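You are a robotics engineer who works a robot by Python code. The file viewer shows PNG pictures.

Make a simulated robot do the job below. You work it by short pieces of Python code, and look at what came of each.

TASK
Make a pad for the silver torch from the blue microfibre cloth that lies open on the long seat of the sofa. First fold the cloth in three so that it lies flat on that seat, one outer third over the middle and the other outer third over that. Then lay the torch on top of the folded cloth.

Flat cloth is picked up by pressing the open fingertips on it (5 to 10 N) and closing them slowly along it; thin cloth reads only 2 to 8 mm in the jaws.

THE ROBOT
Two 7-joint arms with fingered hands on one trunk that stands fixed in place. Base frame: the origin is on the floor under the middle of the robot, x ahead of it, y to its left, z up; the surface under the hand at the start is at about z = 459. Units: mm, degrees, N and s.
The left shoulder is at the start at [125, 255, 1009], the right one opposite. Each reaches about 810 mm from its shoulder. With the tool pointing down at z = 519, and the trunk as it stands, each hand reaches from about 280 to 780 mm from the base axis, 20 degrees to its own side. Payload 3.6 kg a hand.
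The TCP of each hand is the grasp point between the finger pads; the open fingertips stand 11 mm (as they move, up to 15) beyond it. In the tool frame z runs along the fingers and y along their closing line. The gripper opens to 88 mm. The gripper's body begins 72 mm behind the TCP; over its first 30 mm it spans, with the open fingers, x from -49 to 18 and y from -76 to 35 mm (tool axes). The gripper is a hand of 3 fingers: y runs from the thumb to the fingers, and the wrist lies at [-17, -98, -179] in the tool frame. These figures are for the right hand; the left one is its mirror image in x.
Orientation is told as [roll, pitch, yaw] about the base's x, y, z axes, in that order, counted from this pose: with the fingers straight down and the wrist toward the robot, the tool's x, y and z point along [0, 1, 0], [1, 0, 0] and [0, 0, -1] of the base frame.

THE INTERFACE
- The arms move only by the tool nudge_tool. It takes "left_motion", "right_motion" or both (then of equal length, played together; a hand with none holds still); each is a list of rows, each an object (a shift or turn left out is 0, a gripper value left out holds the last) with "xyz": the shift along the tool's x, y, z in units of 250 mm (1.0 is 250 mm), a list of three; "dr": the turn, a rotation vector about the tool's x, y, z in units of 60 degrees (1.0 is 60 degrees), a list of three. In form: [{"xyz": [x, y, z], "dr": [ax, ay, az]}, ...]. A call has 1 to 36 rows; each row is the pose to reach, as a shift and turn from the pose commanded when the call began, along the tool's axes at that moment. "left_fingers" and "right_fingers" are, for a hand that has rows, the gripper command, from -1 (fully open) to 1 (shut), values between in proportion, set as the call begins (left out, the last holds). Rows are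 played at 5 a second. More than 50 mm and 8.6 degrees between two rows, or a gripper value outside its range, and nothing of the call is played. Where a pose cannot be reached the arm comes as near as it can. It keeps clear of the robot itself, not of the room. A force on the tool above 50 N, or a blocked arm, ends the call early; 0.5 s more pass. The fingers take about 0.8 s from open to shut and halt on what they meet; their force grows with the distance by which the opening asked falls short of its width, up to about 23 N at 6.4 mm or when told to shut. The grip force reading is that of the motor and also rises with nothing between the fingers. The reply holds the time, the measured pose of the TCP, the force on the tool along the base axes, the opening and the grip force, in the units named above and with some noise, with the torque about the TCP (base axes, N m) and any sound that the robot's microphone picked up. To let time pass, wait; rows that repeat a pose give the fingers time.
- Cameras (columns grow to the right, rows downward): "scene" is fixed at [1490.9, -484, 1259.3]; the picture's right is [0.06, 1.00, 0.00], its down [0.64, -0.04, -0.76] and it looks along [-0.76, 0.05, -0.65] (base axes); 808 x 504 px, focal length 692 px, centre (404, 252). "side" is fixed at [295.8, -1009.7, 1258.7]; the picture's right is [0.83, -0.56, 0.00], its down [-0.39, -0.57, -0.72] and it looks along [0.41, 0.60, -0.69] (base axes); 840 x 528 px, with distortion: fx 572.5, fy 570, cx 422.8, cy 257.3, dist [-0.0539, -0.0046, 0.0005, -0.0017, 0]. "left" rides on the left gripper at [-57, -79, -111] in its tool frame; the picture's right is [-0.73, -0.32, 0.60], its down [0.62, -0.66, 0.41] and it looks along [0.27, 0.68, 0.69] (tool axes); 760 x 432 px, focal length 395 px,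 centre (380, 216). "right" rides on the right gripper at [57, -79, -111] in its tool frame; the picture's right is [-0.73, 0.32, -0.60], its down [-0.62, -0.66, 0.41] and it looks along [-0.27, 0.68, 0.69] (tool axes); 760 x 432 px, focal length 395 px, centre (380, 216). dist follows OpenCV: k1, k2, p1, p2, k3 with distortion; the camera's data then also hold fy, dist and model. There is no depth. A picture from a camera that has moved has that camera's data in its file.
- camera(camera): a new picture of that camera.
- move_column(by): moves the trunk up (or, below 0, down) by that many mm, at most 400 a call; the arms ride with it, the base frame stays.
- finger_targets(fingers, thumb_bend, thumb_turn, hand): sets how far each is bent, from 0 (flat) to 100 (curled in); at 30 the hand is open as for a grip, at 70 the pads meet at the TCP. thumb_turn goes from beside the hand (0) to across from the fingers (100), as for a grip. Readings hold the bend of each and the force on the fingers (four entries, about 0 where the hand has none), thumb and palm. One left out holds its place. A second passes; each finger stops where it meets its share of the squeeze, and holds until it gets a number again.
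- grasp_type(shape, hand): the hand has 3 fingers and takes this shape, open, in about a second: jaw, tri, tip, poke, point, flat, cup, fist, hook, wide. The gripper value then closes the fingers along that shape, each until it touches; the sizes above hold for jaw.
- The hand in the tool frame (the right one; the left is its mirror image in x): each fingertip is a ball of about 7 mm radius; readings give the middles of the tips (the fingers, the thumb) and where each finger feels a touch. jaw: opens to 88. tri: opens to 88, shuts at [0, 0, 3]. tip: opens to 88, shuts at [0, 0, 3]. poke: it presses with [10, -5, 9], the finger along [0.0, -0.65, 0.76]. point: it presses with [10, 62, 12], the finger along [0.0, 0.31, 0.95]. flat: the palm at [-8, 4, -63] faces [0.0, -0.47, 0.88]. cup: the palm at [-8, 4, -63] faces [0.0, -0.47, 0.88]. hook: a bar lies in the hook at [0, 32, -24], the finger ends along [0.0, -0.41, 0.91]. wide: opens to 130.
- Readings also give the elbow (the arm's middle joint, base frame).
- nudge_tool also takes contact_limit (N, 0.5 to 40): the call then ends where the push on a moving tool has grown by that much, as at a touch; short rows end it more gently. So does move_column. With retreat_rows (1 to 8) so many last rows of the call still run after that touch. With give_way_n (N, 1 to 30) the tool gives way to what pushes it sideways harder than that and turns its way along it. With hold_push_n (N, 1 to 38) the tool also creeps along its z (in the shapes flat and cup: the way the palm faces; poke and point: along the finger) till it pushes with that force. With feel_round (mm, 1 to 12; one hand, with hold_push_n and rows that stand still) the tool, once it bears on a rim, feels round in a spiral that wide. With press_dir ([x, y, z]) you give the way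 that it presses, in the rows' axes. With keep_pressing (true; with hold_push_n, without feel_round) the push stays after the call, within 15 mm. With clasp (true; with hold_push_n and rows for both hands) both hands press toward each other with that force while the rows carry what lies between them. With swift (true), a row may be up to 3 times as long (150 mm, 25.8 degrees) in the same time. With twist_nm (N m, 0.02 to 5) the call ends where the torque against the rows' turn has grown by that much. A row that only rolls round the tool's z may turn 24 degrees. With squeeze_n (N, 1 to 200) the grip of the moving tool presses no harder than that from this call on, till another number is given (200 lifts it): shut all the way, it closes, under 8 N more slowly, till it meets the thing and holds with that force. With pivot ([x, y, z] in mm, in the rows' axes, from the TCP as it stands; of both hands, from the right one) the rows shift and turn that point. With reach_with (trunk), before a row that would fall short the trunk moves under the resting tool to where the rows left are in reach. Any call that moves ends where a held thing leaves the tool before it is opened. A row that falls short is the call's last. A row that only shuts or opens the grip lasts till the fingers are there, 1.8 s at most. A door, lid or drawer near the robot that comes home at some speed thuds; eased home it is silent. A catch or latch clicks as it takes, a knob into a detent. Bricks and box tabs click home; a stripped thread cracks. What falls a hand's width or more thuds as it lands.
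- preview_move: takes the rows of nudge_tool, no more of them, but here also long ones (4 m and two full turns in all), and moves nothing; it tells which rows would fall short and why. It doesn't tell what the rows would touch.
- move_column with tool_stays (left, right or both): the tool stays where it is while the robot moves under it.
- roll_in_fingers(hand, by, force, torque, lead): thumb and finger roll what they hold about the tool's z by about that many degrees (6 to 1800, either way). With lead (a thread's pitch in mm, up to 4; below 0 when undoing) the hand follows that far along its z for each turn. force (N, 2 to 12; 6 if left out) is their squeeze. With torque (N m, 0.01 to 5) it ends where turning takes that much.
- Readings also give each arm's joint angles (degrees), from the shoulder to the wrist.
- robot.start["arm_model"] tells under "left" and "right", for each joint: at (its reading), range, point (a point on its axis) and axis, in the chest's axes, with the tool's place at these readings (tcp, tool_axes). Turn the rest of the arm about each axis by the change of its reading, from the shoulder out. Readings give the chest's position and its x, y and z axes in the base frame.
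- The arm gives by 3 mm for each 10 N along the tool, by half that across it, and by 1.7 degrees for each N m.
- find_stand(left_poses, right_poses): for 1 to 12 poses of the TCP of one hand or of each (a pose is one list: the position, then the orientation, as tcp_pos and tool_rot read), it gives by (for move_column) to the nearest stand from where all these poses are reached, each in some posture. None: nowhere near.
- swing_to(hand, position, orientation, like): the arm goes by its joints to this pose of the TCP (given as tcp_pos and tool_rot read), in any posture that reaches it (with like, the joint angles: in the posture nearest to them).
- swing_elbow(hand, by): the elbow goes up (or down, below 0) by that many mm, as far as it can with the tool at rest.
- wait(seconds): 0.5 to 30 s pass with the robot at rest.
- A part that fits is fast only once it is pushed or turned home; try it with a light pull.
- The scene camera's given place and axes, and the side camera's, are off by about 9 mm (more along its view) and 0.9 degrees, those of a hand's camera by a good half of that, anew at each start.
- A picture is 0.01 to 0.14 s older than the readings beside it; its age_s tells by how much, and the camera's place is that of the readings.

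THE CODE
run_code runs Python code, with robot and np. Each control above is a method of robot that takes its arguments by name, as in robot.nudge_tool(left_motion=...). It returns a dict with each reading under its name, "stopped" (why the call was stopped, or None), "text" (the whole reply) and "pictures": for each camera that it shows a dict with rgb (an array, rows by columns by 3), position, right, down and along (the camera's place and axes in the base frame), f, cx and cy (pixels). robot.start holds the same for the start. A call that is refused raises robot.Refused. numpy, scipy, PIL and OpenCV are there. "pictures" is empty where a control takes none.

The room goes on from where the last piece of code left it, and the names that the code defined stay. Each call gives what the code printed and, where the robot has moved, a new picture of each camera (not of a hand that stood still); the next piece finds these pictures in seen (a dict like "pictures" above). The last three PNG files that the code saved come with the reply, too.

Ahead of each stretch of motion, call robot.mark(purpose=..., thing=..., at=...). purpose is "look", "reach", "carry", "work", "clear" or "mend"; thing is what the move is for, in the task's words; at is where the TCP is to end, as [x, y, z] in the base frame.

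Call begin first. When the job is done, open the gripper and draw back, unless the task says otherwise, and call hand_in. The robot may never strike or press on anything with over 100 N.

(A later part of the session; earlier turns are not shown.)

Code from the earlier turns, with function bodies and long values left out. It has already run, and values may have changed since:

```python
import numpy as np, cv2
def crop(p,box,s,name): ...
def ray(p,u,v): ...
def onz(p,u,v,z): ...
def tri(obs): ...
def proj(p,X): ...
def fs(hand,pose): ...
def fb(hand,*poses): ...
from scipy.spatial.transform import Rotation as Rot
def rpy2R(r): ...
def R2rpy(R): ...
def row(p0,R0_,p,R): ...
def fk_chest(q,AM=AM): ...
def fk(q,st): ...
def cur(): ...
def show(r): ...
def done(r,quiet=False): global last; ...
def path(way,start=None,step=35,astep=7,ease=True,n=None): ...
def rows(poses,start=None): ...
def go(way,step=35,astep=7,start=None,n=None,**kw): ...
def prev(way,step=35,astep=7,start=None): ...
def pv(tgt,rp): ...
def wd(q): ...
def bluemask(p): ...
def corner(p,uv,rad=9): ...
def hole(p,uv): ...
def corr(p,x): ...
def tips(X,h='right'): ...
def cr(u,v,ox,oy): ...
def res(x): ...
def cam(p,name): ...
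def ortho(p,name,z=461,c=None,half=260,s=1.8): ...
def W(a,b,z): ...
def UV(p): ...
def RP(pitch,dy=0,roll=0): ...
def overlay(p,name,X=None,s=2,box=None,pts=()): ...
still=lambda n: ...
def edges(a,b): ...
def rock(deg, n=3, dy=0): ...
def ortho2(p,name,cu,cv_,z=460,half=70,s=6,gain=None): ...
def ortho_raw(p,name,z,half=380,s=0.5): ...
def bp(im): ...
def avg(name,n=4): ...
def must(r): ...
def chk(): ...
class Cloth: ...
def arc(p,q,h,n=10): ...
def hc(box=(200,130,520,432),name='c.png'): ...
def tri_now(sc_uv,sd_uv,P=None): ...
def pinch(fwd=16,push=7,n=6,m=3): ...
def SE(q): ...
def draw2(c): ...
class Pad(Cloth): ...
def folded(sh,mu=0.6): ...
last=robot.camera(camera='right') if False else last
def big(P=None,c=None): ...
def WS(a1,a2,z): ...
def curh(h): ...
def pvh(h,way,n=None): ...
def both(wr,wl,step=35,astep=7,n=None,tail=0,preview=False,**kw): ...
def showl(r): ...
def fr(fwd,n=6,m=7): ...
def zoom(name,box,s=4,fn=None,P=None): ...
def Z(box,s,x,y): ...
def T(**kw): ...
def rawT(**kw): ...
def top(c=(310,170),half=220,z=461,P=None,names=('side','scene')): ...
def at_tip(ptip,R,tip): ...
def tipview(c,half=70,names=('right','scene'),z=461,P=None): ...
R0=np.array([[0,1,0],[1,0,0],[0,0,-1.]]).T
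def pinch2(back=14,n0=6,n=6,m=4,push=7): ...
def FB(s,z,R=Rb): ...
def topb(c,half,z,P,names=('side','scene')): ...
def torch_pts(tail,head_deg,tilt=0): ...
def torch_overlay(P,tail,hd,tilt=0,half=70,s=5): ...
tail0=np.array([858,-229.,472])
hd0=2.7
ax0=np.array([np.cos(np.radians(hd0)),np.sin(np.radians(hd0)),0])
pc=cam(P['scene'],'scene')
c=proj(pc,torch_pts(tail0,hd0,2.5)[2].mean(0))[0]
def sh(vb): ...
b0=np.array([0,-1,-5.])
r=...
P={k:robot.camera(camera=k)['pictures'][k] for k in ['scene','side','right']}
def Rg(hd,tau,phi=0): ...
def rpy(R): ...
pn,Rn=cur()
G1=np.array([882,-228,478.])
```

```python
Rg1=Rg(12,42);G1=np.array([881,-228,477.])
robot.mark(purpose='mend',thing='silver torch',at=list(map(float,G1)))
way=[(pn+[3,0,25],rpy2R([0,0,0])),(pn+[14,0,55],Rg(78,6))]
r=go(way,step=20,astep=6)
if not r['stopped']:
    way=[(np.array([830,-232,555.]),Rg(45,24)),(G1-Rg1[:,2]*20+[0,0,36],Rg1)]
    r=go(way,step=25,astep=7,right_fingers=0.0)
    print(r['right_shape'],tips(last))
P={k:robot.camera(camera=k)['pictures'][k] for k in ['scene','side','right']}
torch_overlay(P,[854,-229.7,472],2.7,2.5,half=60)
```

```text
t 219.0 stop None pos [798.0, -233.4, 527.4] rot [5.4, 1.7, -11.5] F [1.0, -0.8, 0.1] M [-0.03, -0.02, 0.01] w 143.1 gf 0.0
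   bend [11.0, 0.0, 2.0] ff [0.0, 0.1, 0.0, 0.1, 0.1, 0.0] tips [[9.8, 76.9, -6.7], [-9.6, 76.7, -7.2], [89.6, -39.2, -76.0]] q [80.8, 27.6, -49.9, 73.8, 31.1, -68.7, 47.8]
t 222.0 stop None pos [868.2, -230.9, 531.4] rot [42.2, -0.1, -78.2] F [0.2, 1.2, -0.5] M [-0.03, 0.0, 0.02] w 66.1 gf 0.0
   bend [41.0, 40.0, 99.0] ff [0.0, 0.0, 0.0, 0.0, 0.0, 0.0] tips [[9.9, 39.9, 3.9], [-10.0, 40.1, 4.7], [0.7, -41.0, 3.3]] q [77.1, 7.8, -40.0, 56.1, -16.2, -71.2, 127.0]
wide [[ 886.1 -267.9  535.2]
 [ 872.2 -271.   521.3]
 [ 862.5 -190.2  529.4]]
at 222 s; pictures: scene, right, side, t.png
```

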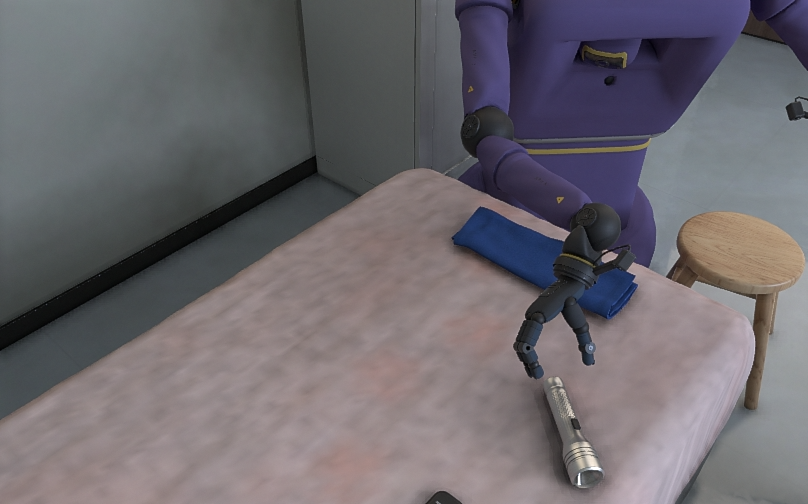

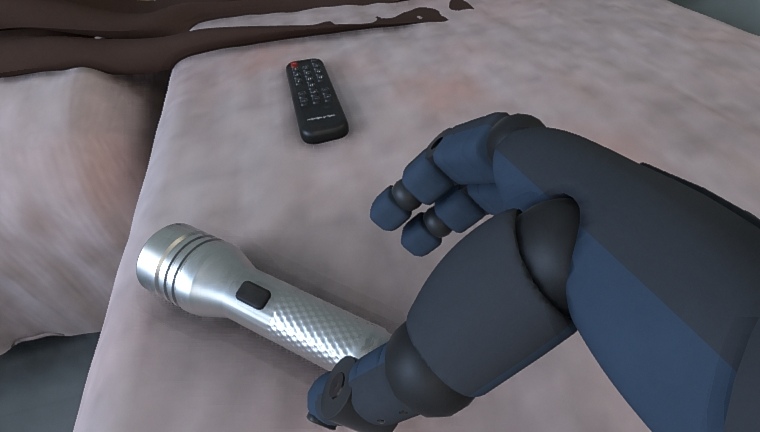

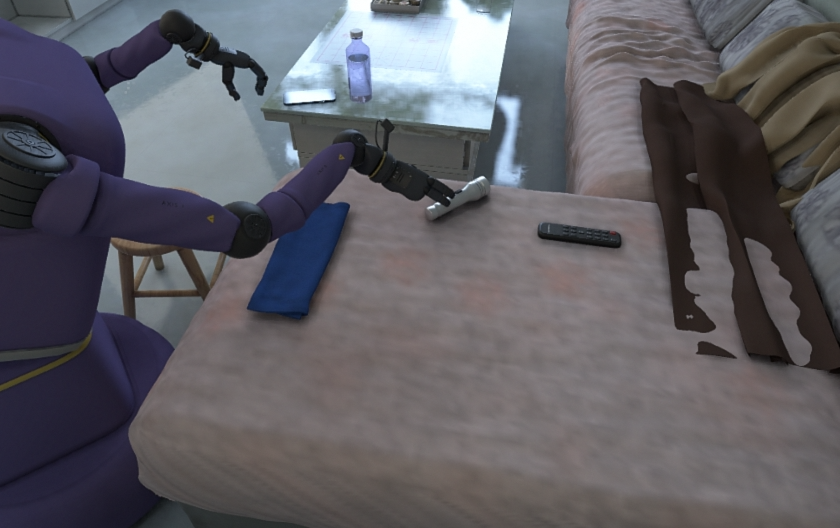

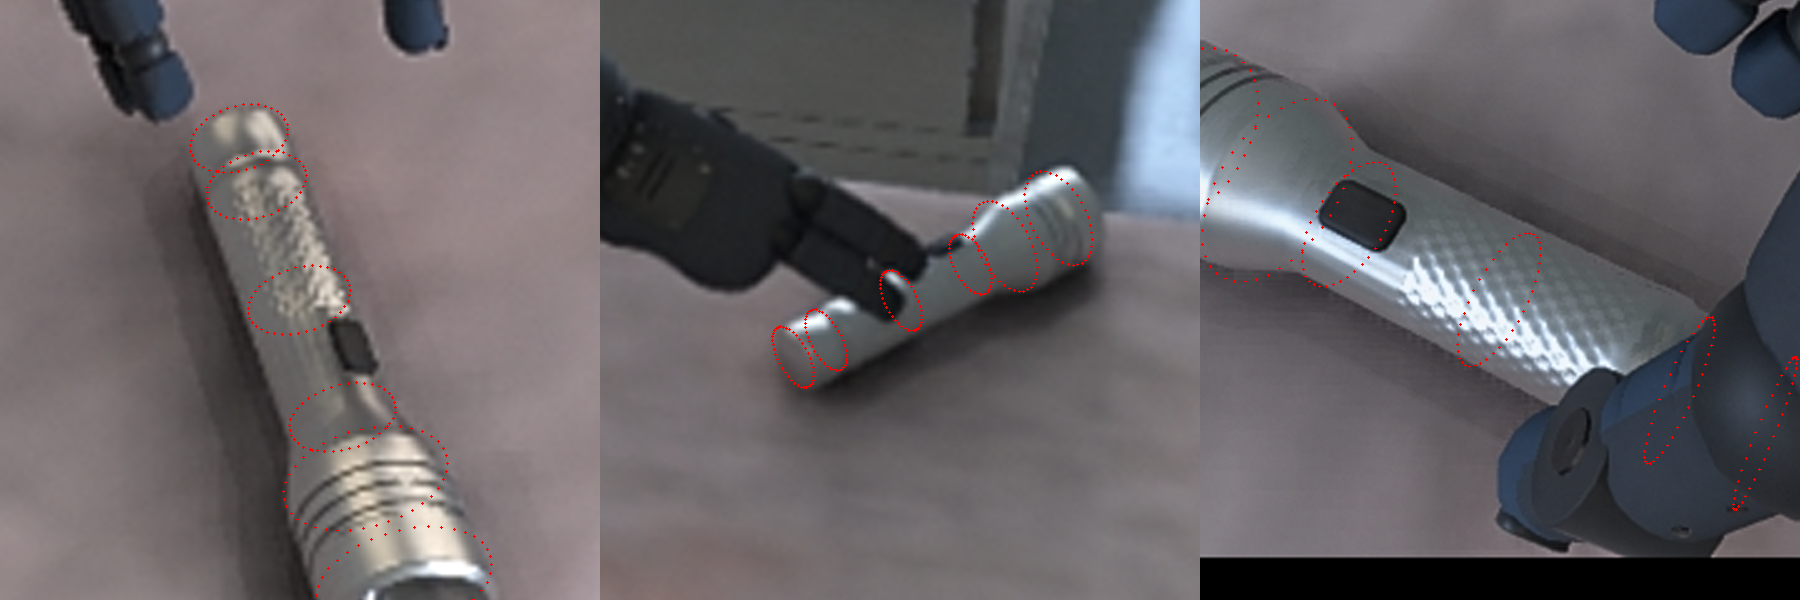

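```python
G1=np.array([880,-228.3,478.5])
robot.mark(purpose='reach',thing='silver torch',at=list(map(float,G1)))
r=go([(G1+[-3,0,20],Rg1),(G1,Rg1)],step=16)
print(tips(last))
if not r['stopped'] and abs(r['right_wrist_force'][2])<3:
    r=done(robot.nudge_tool(right_motion=still(1),right_fingers=1,squeeze_n=18));print(tips(last),r.get('right_touch'))
P={k:robot.camera(camera=k)['pictures'][k] for k in ['scene','side','right']}
torch_overlay(P,[854,-229.7,472],2.7,2.5,half=60)
```

```text
t 224.3 stop None pos [879.7, -229.1, 478.3] rot [42.2, 0.0, -78.2] F [-0.3, -0.4, 0.3] M [0.05, -0.02, 0.0] w 66.1 gf 0.0
   bend [41.0, 40.0, 99.0] ff [0.0, 0.0, 0.0, 0.0, 0.1, 0.0] tips [[9.9, 39.9, 3.9], [-10.0, 40.1, 4.7], [0.7, -41.0, 3.3]] q [80.2, 2.0, -41.1, 35.8, -20.4, -58.5, 134.2]
[[ 897.6 -266.1  482.1]
 [ 883.7 -269.2  468.1]
 [ 874.  -188.4  476.3]]
t 226.4 stop None pos [879.7, -229.5, 478.4] rot [42.2, 0.0, -78.2] F [-0.4, -0.2, 0.1] M [-0.02, -0.03, -0.05] w 25.2 gf 0.0
   bend [60.0, 56.0, 100.0] ff [0.9, 0.1, 0.0, 0.0, 0.4, 0.1] tips [[9.5, 17.9, 4.6], [-9.8, 18.0, 4.5], [-0.2, -24.7, 3.4]] q [80.3, 2.0, -41.1, 35.7, -20.4, -58.5, 134.2]
[[ 893.3 -245.   481.4]
 [ 879.2 -248.   468.5]
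 [ 876.7 -204.9  475.7]] [[8.8, 11.5, 5.9], None, [-2.7, -18.2, 3.9]]
at 226 s; pictures: scene, right, side, t.png
```

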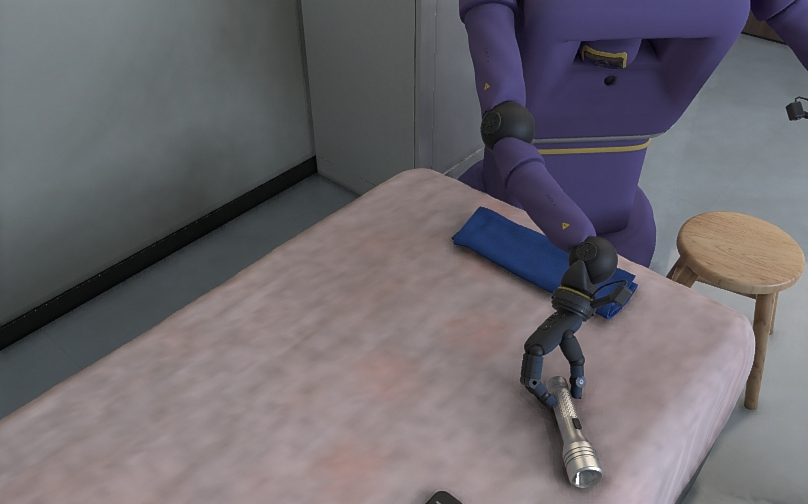

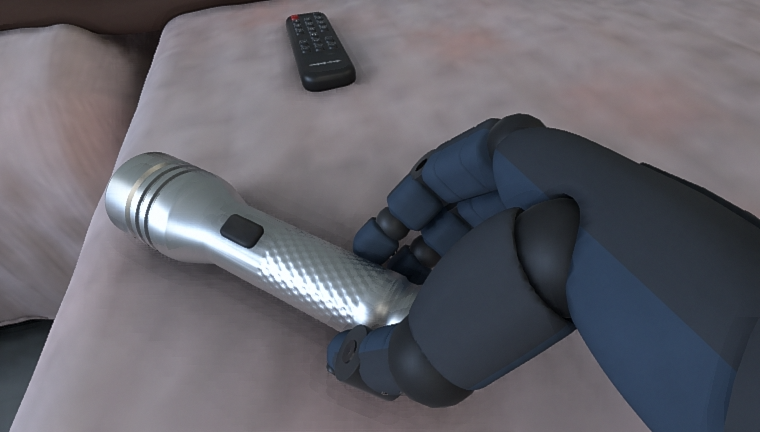

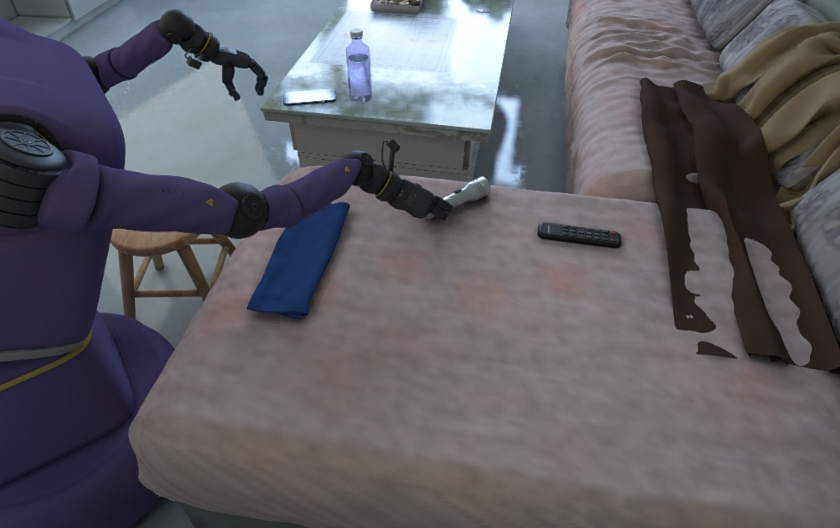

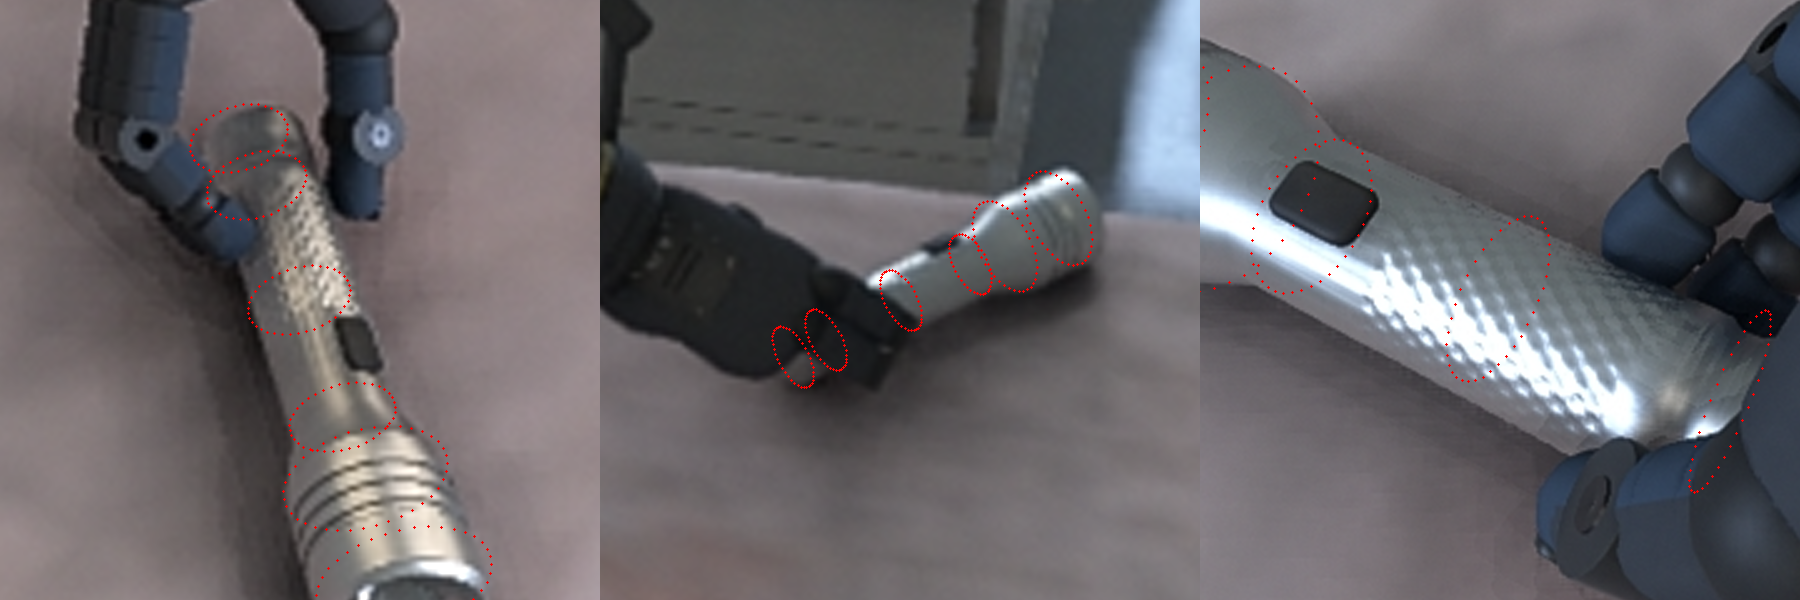

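```python
r=done(robot.nudge_tool(right_motion=still(3),right_fingers=1,squeeze_n=200));print(tips(last),r.get('right_touch'))
P={k:robot.camera(camera=k)['pictures'][k] for k in ['scene','side','right']}
torch_overlay(P,[854,-229.7,472],2.7,2.5,half=60)
```

```text
t 227.5 stop None pos [879.8, -229.3, 478.4] rot [42.2, 0.0, -78.3] F [0.0, -0.5, 1.2] M [0.03, -0.01, -0.05] w 23.7 gf 19.3
   bend [62.0, 59.0, 100.0] ff [9.2, 2.3, 0.0, 0.0, 10.7, 0.0] tips [[9.5, 16.3, 3.6], [-10.4, 16.4, 2.6], [1.0, -21.8, 1.6]] q [80.3, 1.9, -41.1, 35.7, -20.5, -58.5, 134.3]
[[ 892.4 -243.3  482.1]
 [ 877.3 -246.6  469.5]
 [ 877.2 -207.6  477.9]] [[8.7, 12.6, 5.1], [-7.7, 11.1, 1.8], [-1.8, -17.0, 2.8]]
at 227 s; pictures: scene, side, t.png
```

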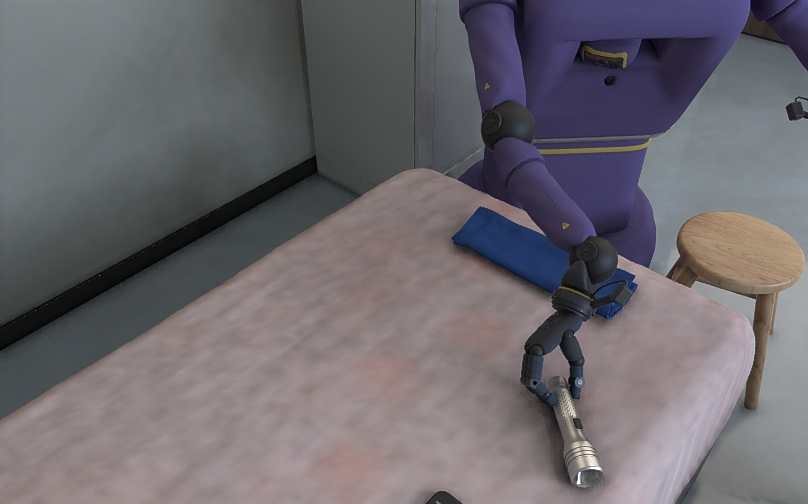

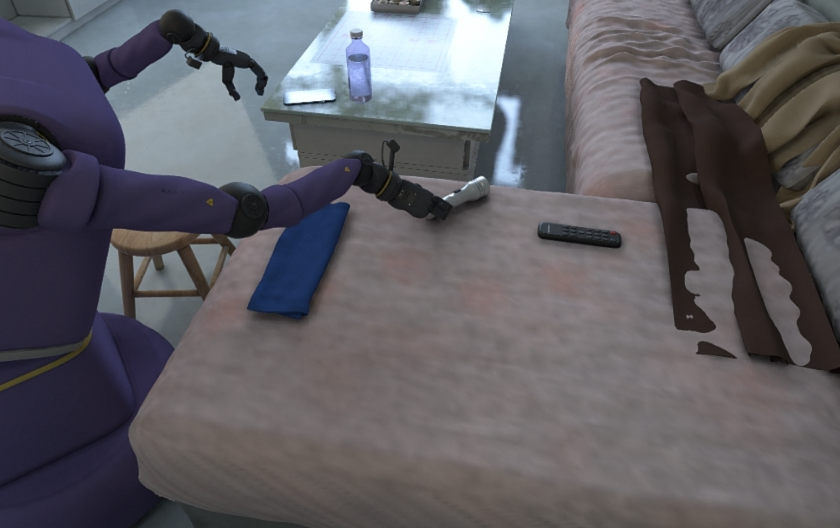

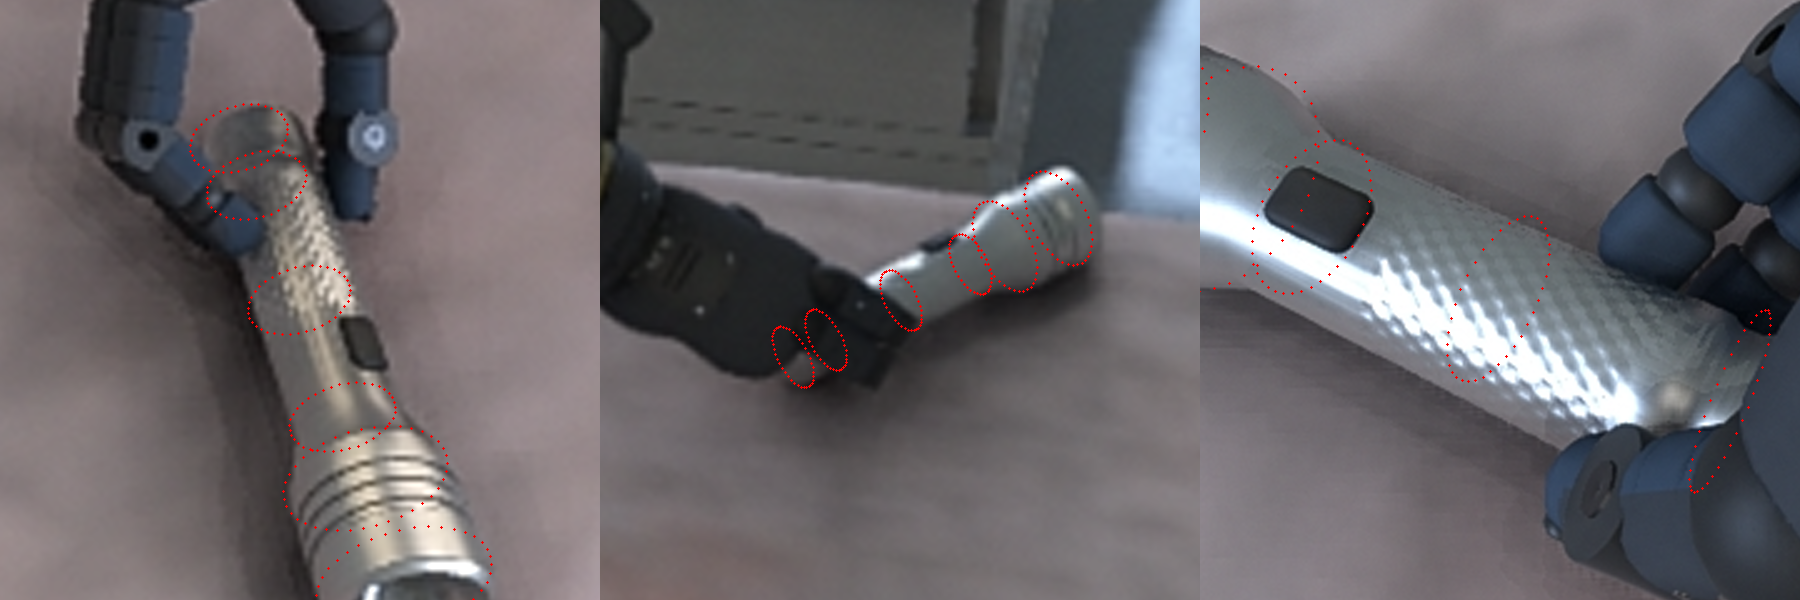

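```python
pn,Rn=cur()
pts=[pn[:2].copy()];hd=3.0;hds=[hd]
for i in range(135):
    dirn=np.radians(min(50,15+i*1.2));pts.append(pts[-1]-np.array([np.cos(dirn),np.sin(dirn)]));hd+=np.degrees(np.sin(dirn-np.radians(hd))/122);hds.append(hd)
way=[(np.r_[pts[i],z_],Rg(hds[i]+off,42)) for i,z_,off in [(15,482,8.5),(50,484,8),(95,484,7),(135,479.5,6)]]
print(pts[-1],hds[-1])
ps=path(way,step=13,astep=4)
t=robot.preview_move(right_motion=rows(ps))['text'];print(t[:200],len(ps))
if t.startswith('every'):
    robot.mark(purpose='work',thing='silver torch',at=list(map(float,way[-1][0])))
    r=done(robot.nudge_tool(right_motion=rows(ps)));print(tips(last),r.get('right_touch'))
P={k:robot.camera(camera=k)['pictures'][k] for k in ['scene','side','right']}
hh=np.radians(hds[-1]);torch_overlay(P,np.r_[pts[-1]-28*np.array([np.cos(hh),np.sin(hh)]),472],hds[-1],2.5,half=60)
```

```text
[ 787.4 -325.5] 32.22727494032055
every row is in reach
right fingertips at the last pose, as now bent (base frame): [[806.0, -332.0, 483.0], [794.0, -341.0, 470.0], [776.0, -307.0, 477.0]] 13
t 231.1 stop None pos [786.1, -325.7, 477.9] rot [41.7, 0.1, -51.6] F [-1.0, 0.4, 1.2] M [0.03, -0.03, 0.05] w 19.6 gf 23.0
   bend [62.0, 60.0, 100.0] ff [11.4, 8.9, 0.0, 0.0, 18.9, 0.0] tips [[9.5, 16.3, 3.6], [-10.4, 16.4, 2.6], [1.0, -20.2, 2.1]] q [59.2, 38.4, -41.1, 81.9, 8.0, -46.1, 108.7]
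[[ 803.7 -332.6  481.5]
 [ 791.5 -342.3  469. ]
 [ 775.2 -308.5  477. ]] [[9.1, 12.1, 4.6], [-7.8, 11.0, 2.9], [-2.2, -16.5, 2.6]]
at 231 s; pictures: scene, right, side, t.png
```

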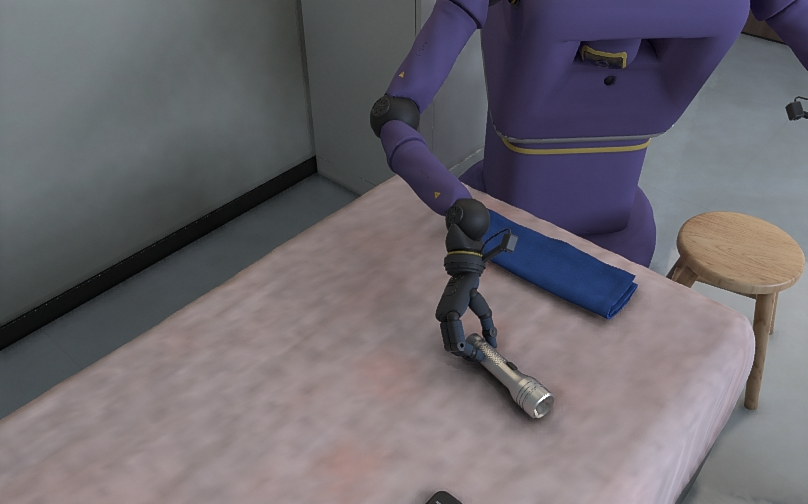

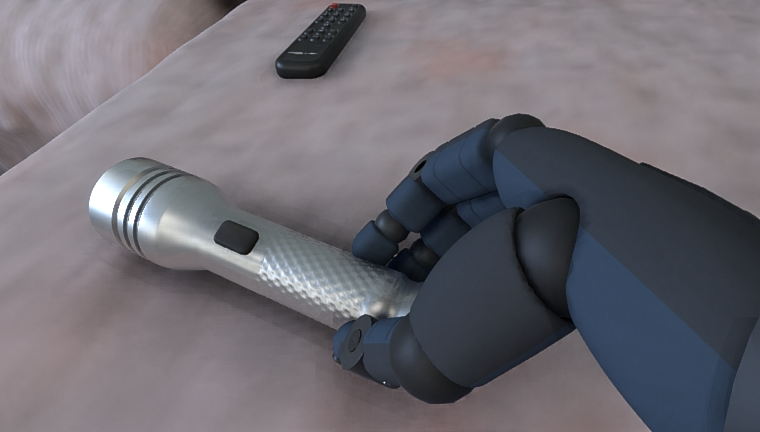

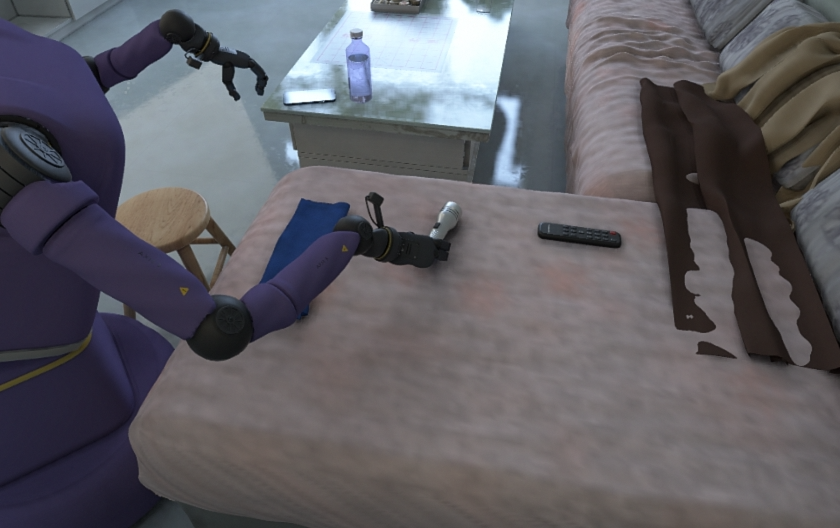

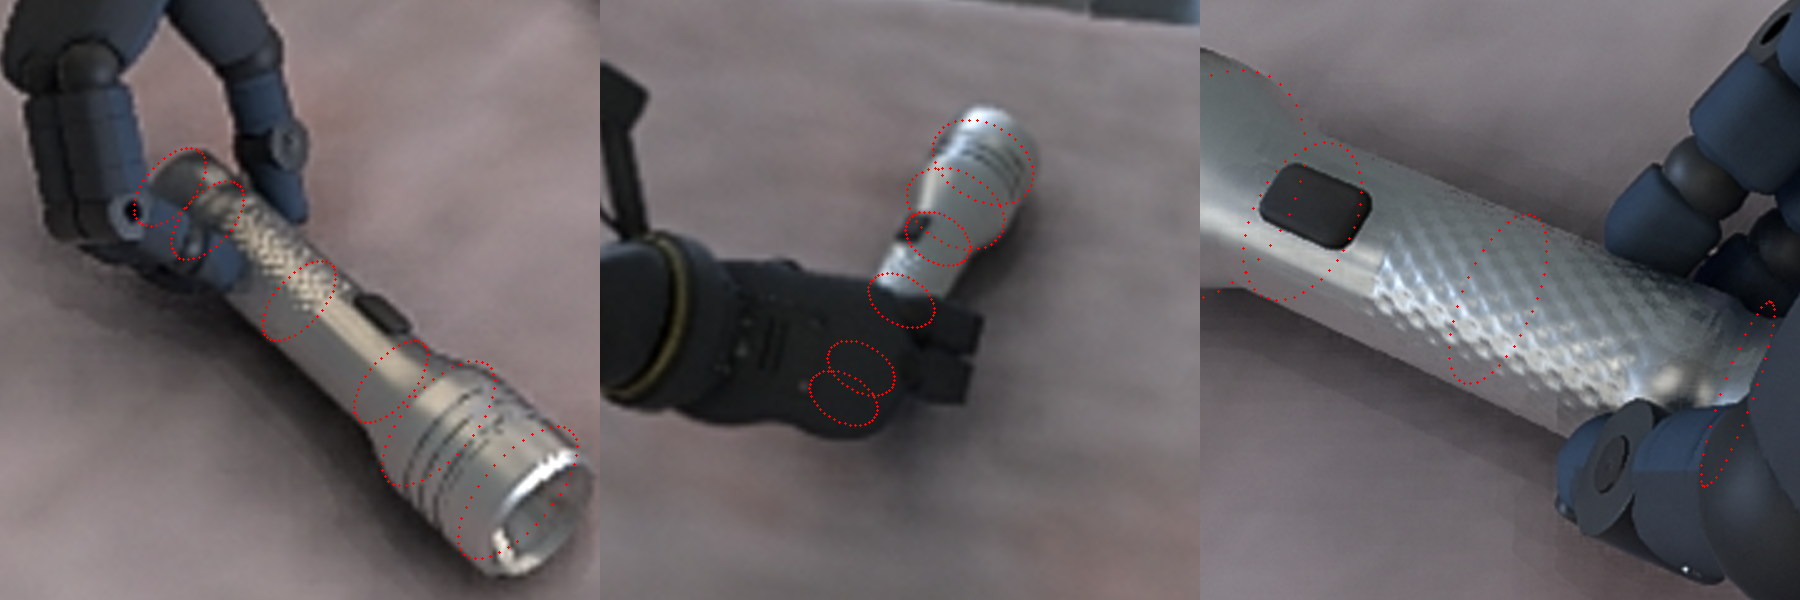

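```python
hd1=32.0;ax1=np.array([np.cos(np.radians(hd1)),np.sin(np.radians(hd1)),0]);tail1=np.r_[pts[-1],472]-28*ax1
G2=tail1+ax1*63;G2[2]=477.5;Rg2=Rg(hd1,4)
pn,Rn=cur()
way=[((pn+G2)/2+[0,0,4],Rg(35,22)),(G2,Rg2)]
ps=[cur()]*2+path(way,step=10,astep=6)
t=robot.preview_move(right_motion=rows(ps))['text'];print(t[:200],len(ps))
if t.startswith('every'):
    robot.mark(purpose='reach',thing='silver torch',at=list(map(float,G2)))
    r=done(robot.nudge_tool(right_motion=rows(ps),right_fingers=0.2));print(tips(last),r.get('right_touch'))
P={k:robot.camera(camera=k)['pictures'][k] for k in ['scene','side','right']}
torch_overlay(P,tail1,hd1,2.5,half=60)
```

```text
every row is in reach
right fingertips at the last pose, as now bent (base frame): [[837.0, -314.0, 476.0], [820.0, -325.0, 474.0], [808.0, -288.0, 476.0]] 11
t 234.5 stop None pos [820.5, -308.1, 478.1] rot [3.9, -0.1, -57.6] F [0.0, 0.9, 0.1] M [-0.03, 0.02, -0.02] w 52.7 gf 0.0
   bend [46.0, 46.0, 99.0] ff [0.1, 0.0, 0.0, 0.0, 0.0, 0.1] tips [[10.3, 34.1, 2.8], [-10.3, 34.1, 3.2], [0.5, -35.9, 2.2]] q [84.7, 17.2, -51.5, 48.7, 12.3, -77.6, 85.8]
[[ 847.6 -331.3  476.1]
 [ 830.3 -342.3  474.3]
 [ 801.8 -277.4  475.9]] None
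at 235 s; pictures: scene, right, side, t.png
```

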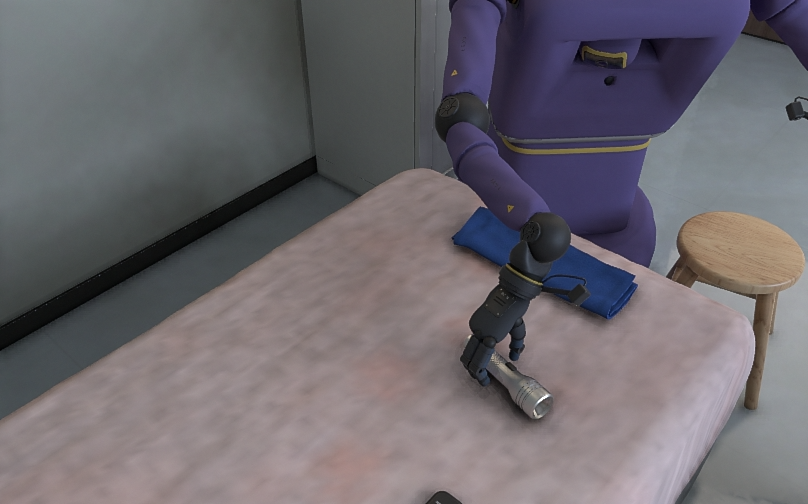

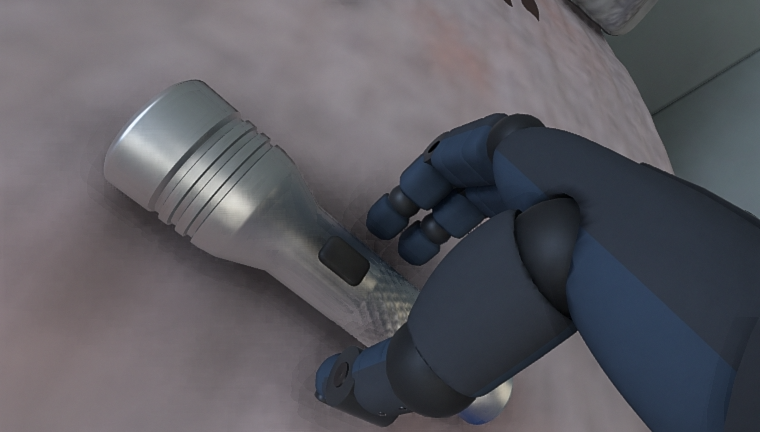

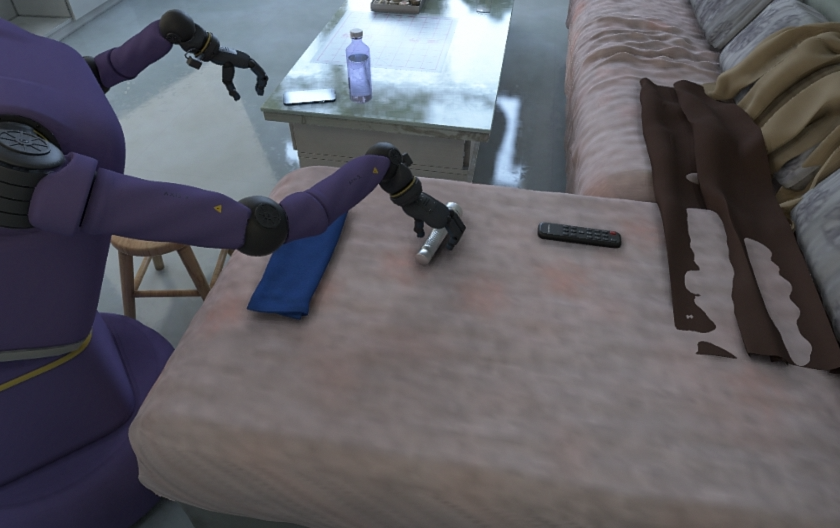

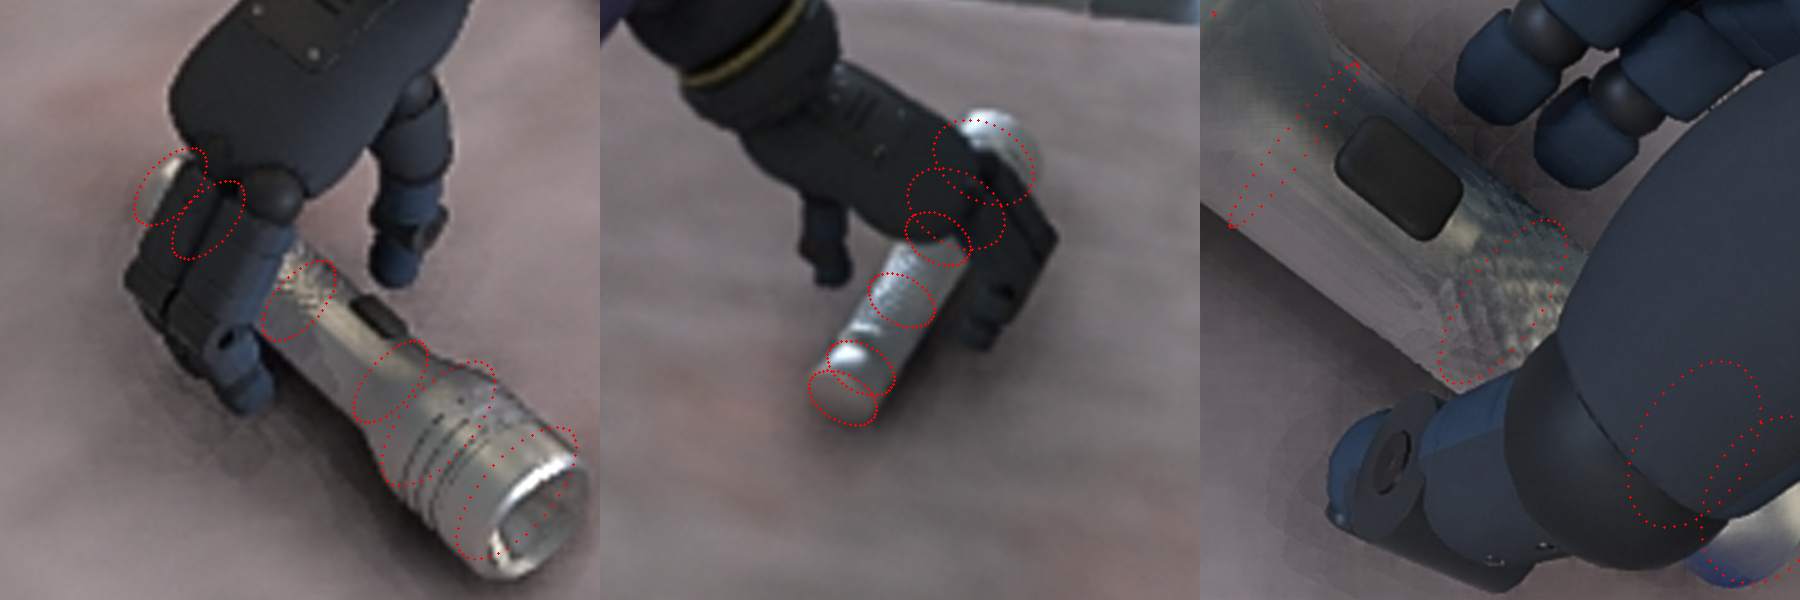

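```python
pn,Rn=cur()
G2=tail1+ax1*62;G2[2]=476.5
ps=[(G2,Rg2)]*5
r=done(robot.nudge_tool(right_motion=rows(ps),right_fingers=1));print(tips(last),r.get('right_touch'))
if r['right_finger forces'][4]<12 and not r['stopped']:
    r=done(robot.nudge_tool(right_motion=still(4),right_fingers=1));print(tips(last),r.get('right_touch'))
P={k:robot.camera(camera=k)['pictures'][k] for k in ['scene','side','right']}
torch_overlay(P,tail1,hd1,2.5,half=60)
```

```text
t 235.9 stop None pos [816.0, -307.5, 477.3] rot [3.8, 0.0, -58.3] F [0.7, -1.7, 0.1] M [0.04, 0.01, 0.0] w 27.0 gf 0.1
   bend [58.0, 56.0, 100.0] ff [1.1, 0.1, 0.0, 0.0, 0.4, 0.1] tips [[10.0, 20.3, 3.8], [-10.4, 19.2, 4.5], [-0.4, -24.4, 2.7]] q [83.9, 17.8, -51.4, 50.4, 12.0, -78.7, 86.7]
[[ 835.4 -319.4  474.2]
 [ 817.5 -329.1  472.1]
 [ 803.  -286.9  474.6]] [[9.7, 14.0, 3.1], None, [-0.3, -16.1, 1.6]]
t 237.2 stop None pos [814.6, -307.7, 476.8] rot [3.8, 0.0, -58.3] F [0.2, -0.1, 0.1] M [-0.01, 0.0, -0.04] w 21.0 gf 22.7
   bend [60.0, 60.0, 100.0] ff [13.2, 8.7, 0.0, 0.0, 21.5, 0.0] tips [[10.0, 18.0, 3.2], [-10.4, 18.3, 2.9], [0.4, -21.4, 1.9]] q [83.8, 17.7, -51.4, 50.4, 12.0, -78.7, 86.7]
[[ 832.7 -317.7  474.3]
 [ 815.6 -328.6  473.2]
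 [ 803.8 -289.2  474.9]] [[10.9, 14.3, 1.7], [-8.9, 12.9, 1.5], [0.5, -16.1, 1.6]]
at 237 s; pictures: scene, right, side, t.png
```

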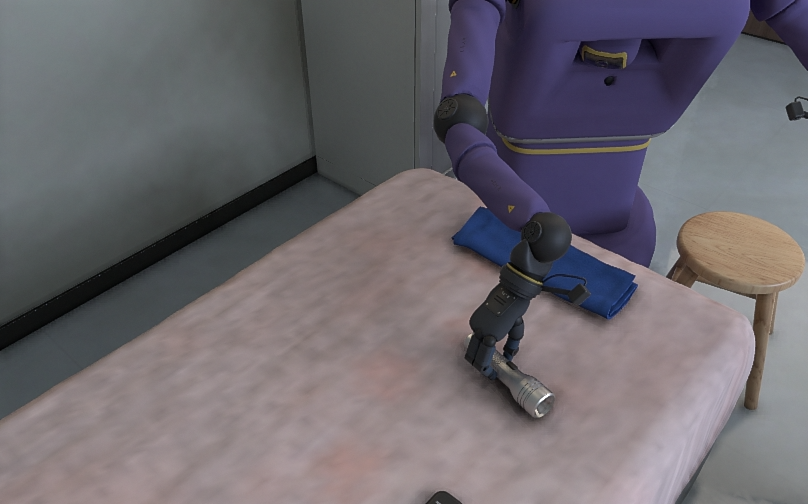

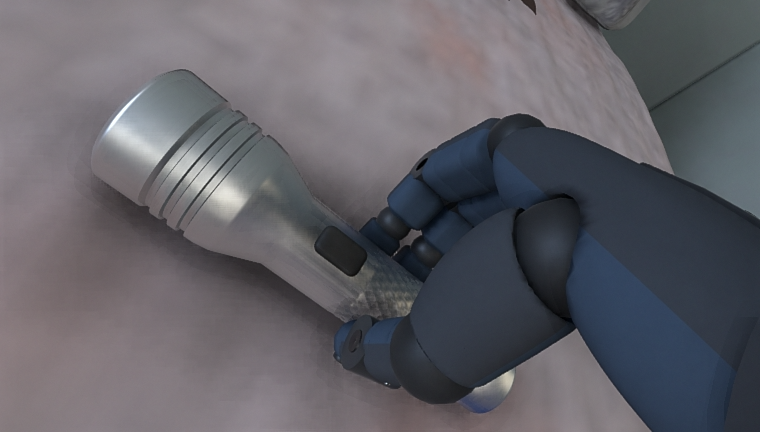

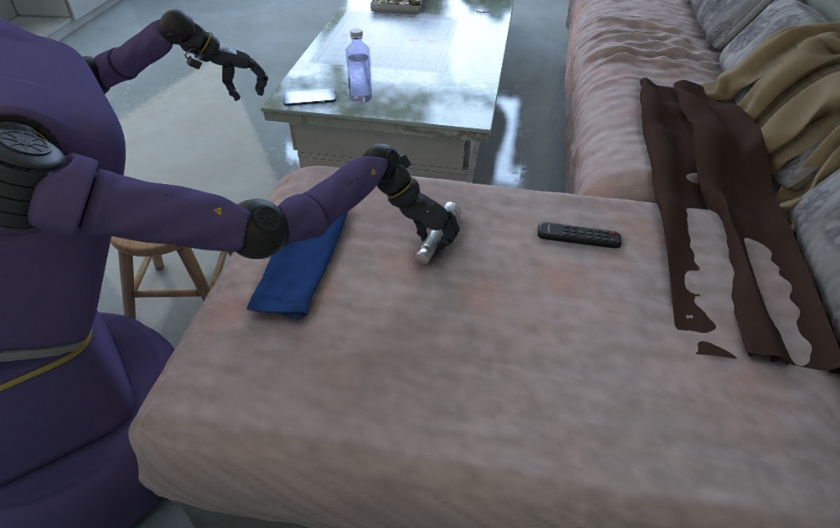

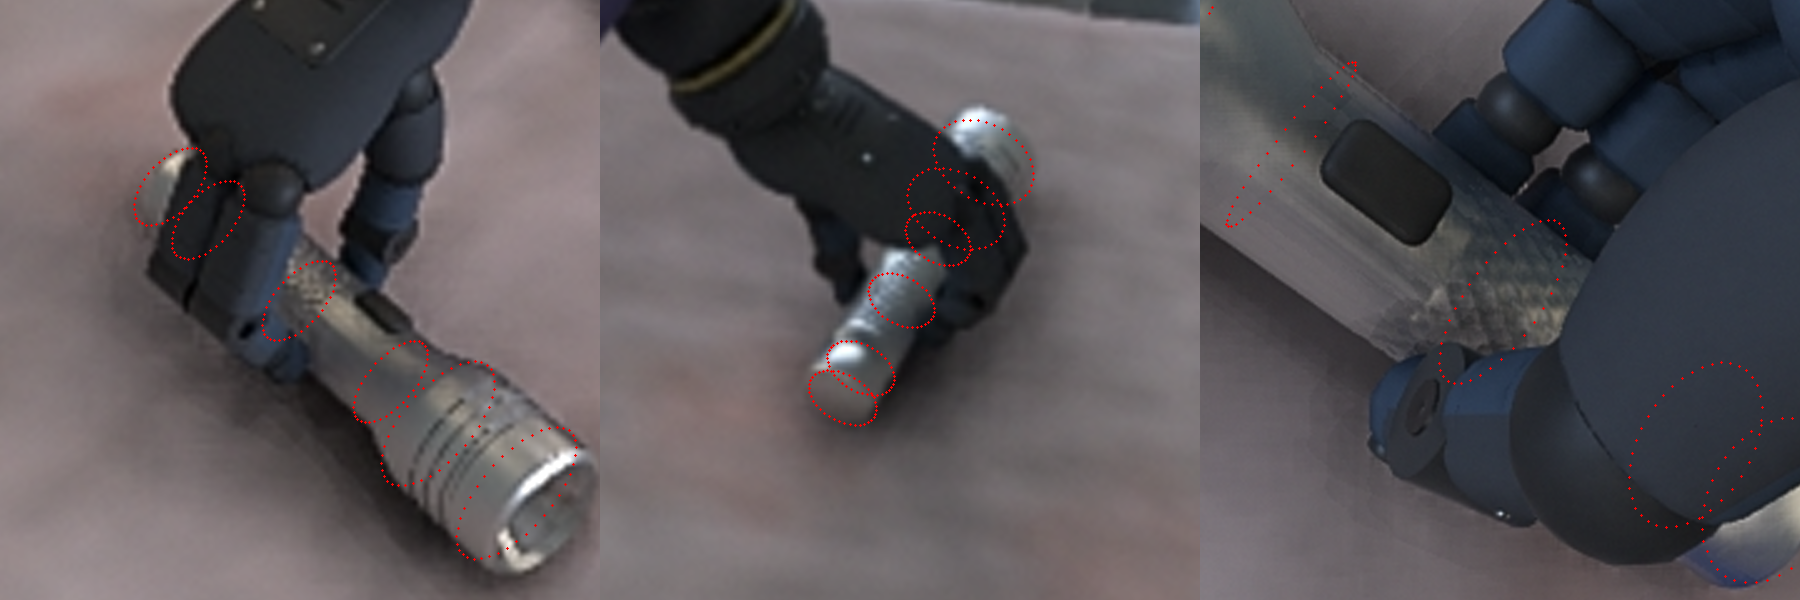

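```python
pn,Rn=cur()
Rp=Rg(45.3,4);Pp=WS(296,104,490)
way=[(pn+[-8,4,36],Rg(33,4)),(WS(325,230,548),Rg(39,4)),(WS(298,112,535),Rp),(WS(296,104,516),Rp)]
ps=path(way,step=22,astep=4)
t=robot.preview_move(right_motion=rows(ps+[(Pp,Rp)]))['text'];print(t[:200],len(ps))
if t.startswith('every'):
    robot.mark(purpose='carry',thing='silver torch',at=list(map(float,Pp)))
    r=done(robot.nudge_tool(right_motion=rows(ps)));print(tips(last),r.get('right_touch'))
P={k:robot.camera(camera=k)['pictures'][k] for k in ['scene','side','right']}
pn,Rn=cur();axn=Rn[:,0]
torch_overlay(P,pn-61*axn+Rn@np.array([0,-1.5,1.5]),45.3,2.5,half=90,s=3)
```

```text
every row is in reach
right fingertips at the last pose, as now bent (base frame): [[587.0, -207.0, 486.0], [573.0, -221.0, 485.0], [552.0, -187.0, 487.0]] 17
t 241.0 stop None pos [566.8, -201.6, 513.7] rot [4.3, 0.0, -44.8] F [-0.2, 0.5, -2.5] M [-0.05, 0.06, -0.02] w 20.9 gf 23.0
   bend [61.0, 61.0, 100.0] ff [14.2, 6.4, 0.0, 0.0, 20.1, 0.1] tips [[10.0, 18.0, 3.2], [-10.4, 18.3, 2.9], [0.4, -21.4, 1.9]] q [65.4, 37.0, -64.2, 125.2, 12.7, -114.1, 107.4]
[[ 586.8 -207.   511.3]
 [ 572.6 -221.7  510. ]
 [ 552.  -186.1  511.8]] [[10.7, 13.7, 2.7], [-8.8, 12.8, 2.2], [-0.4, -16.2, 0.3]]
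at 241 s; pictures: scene, right, side, t.png
```

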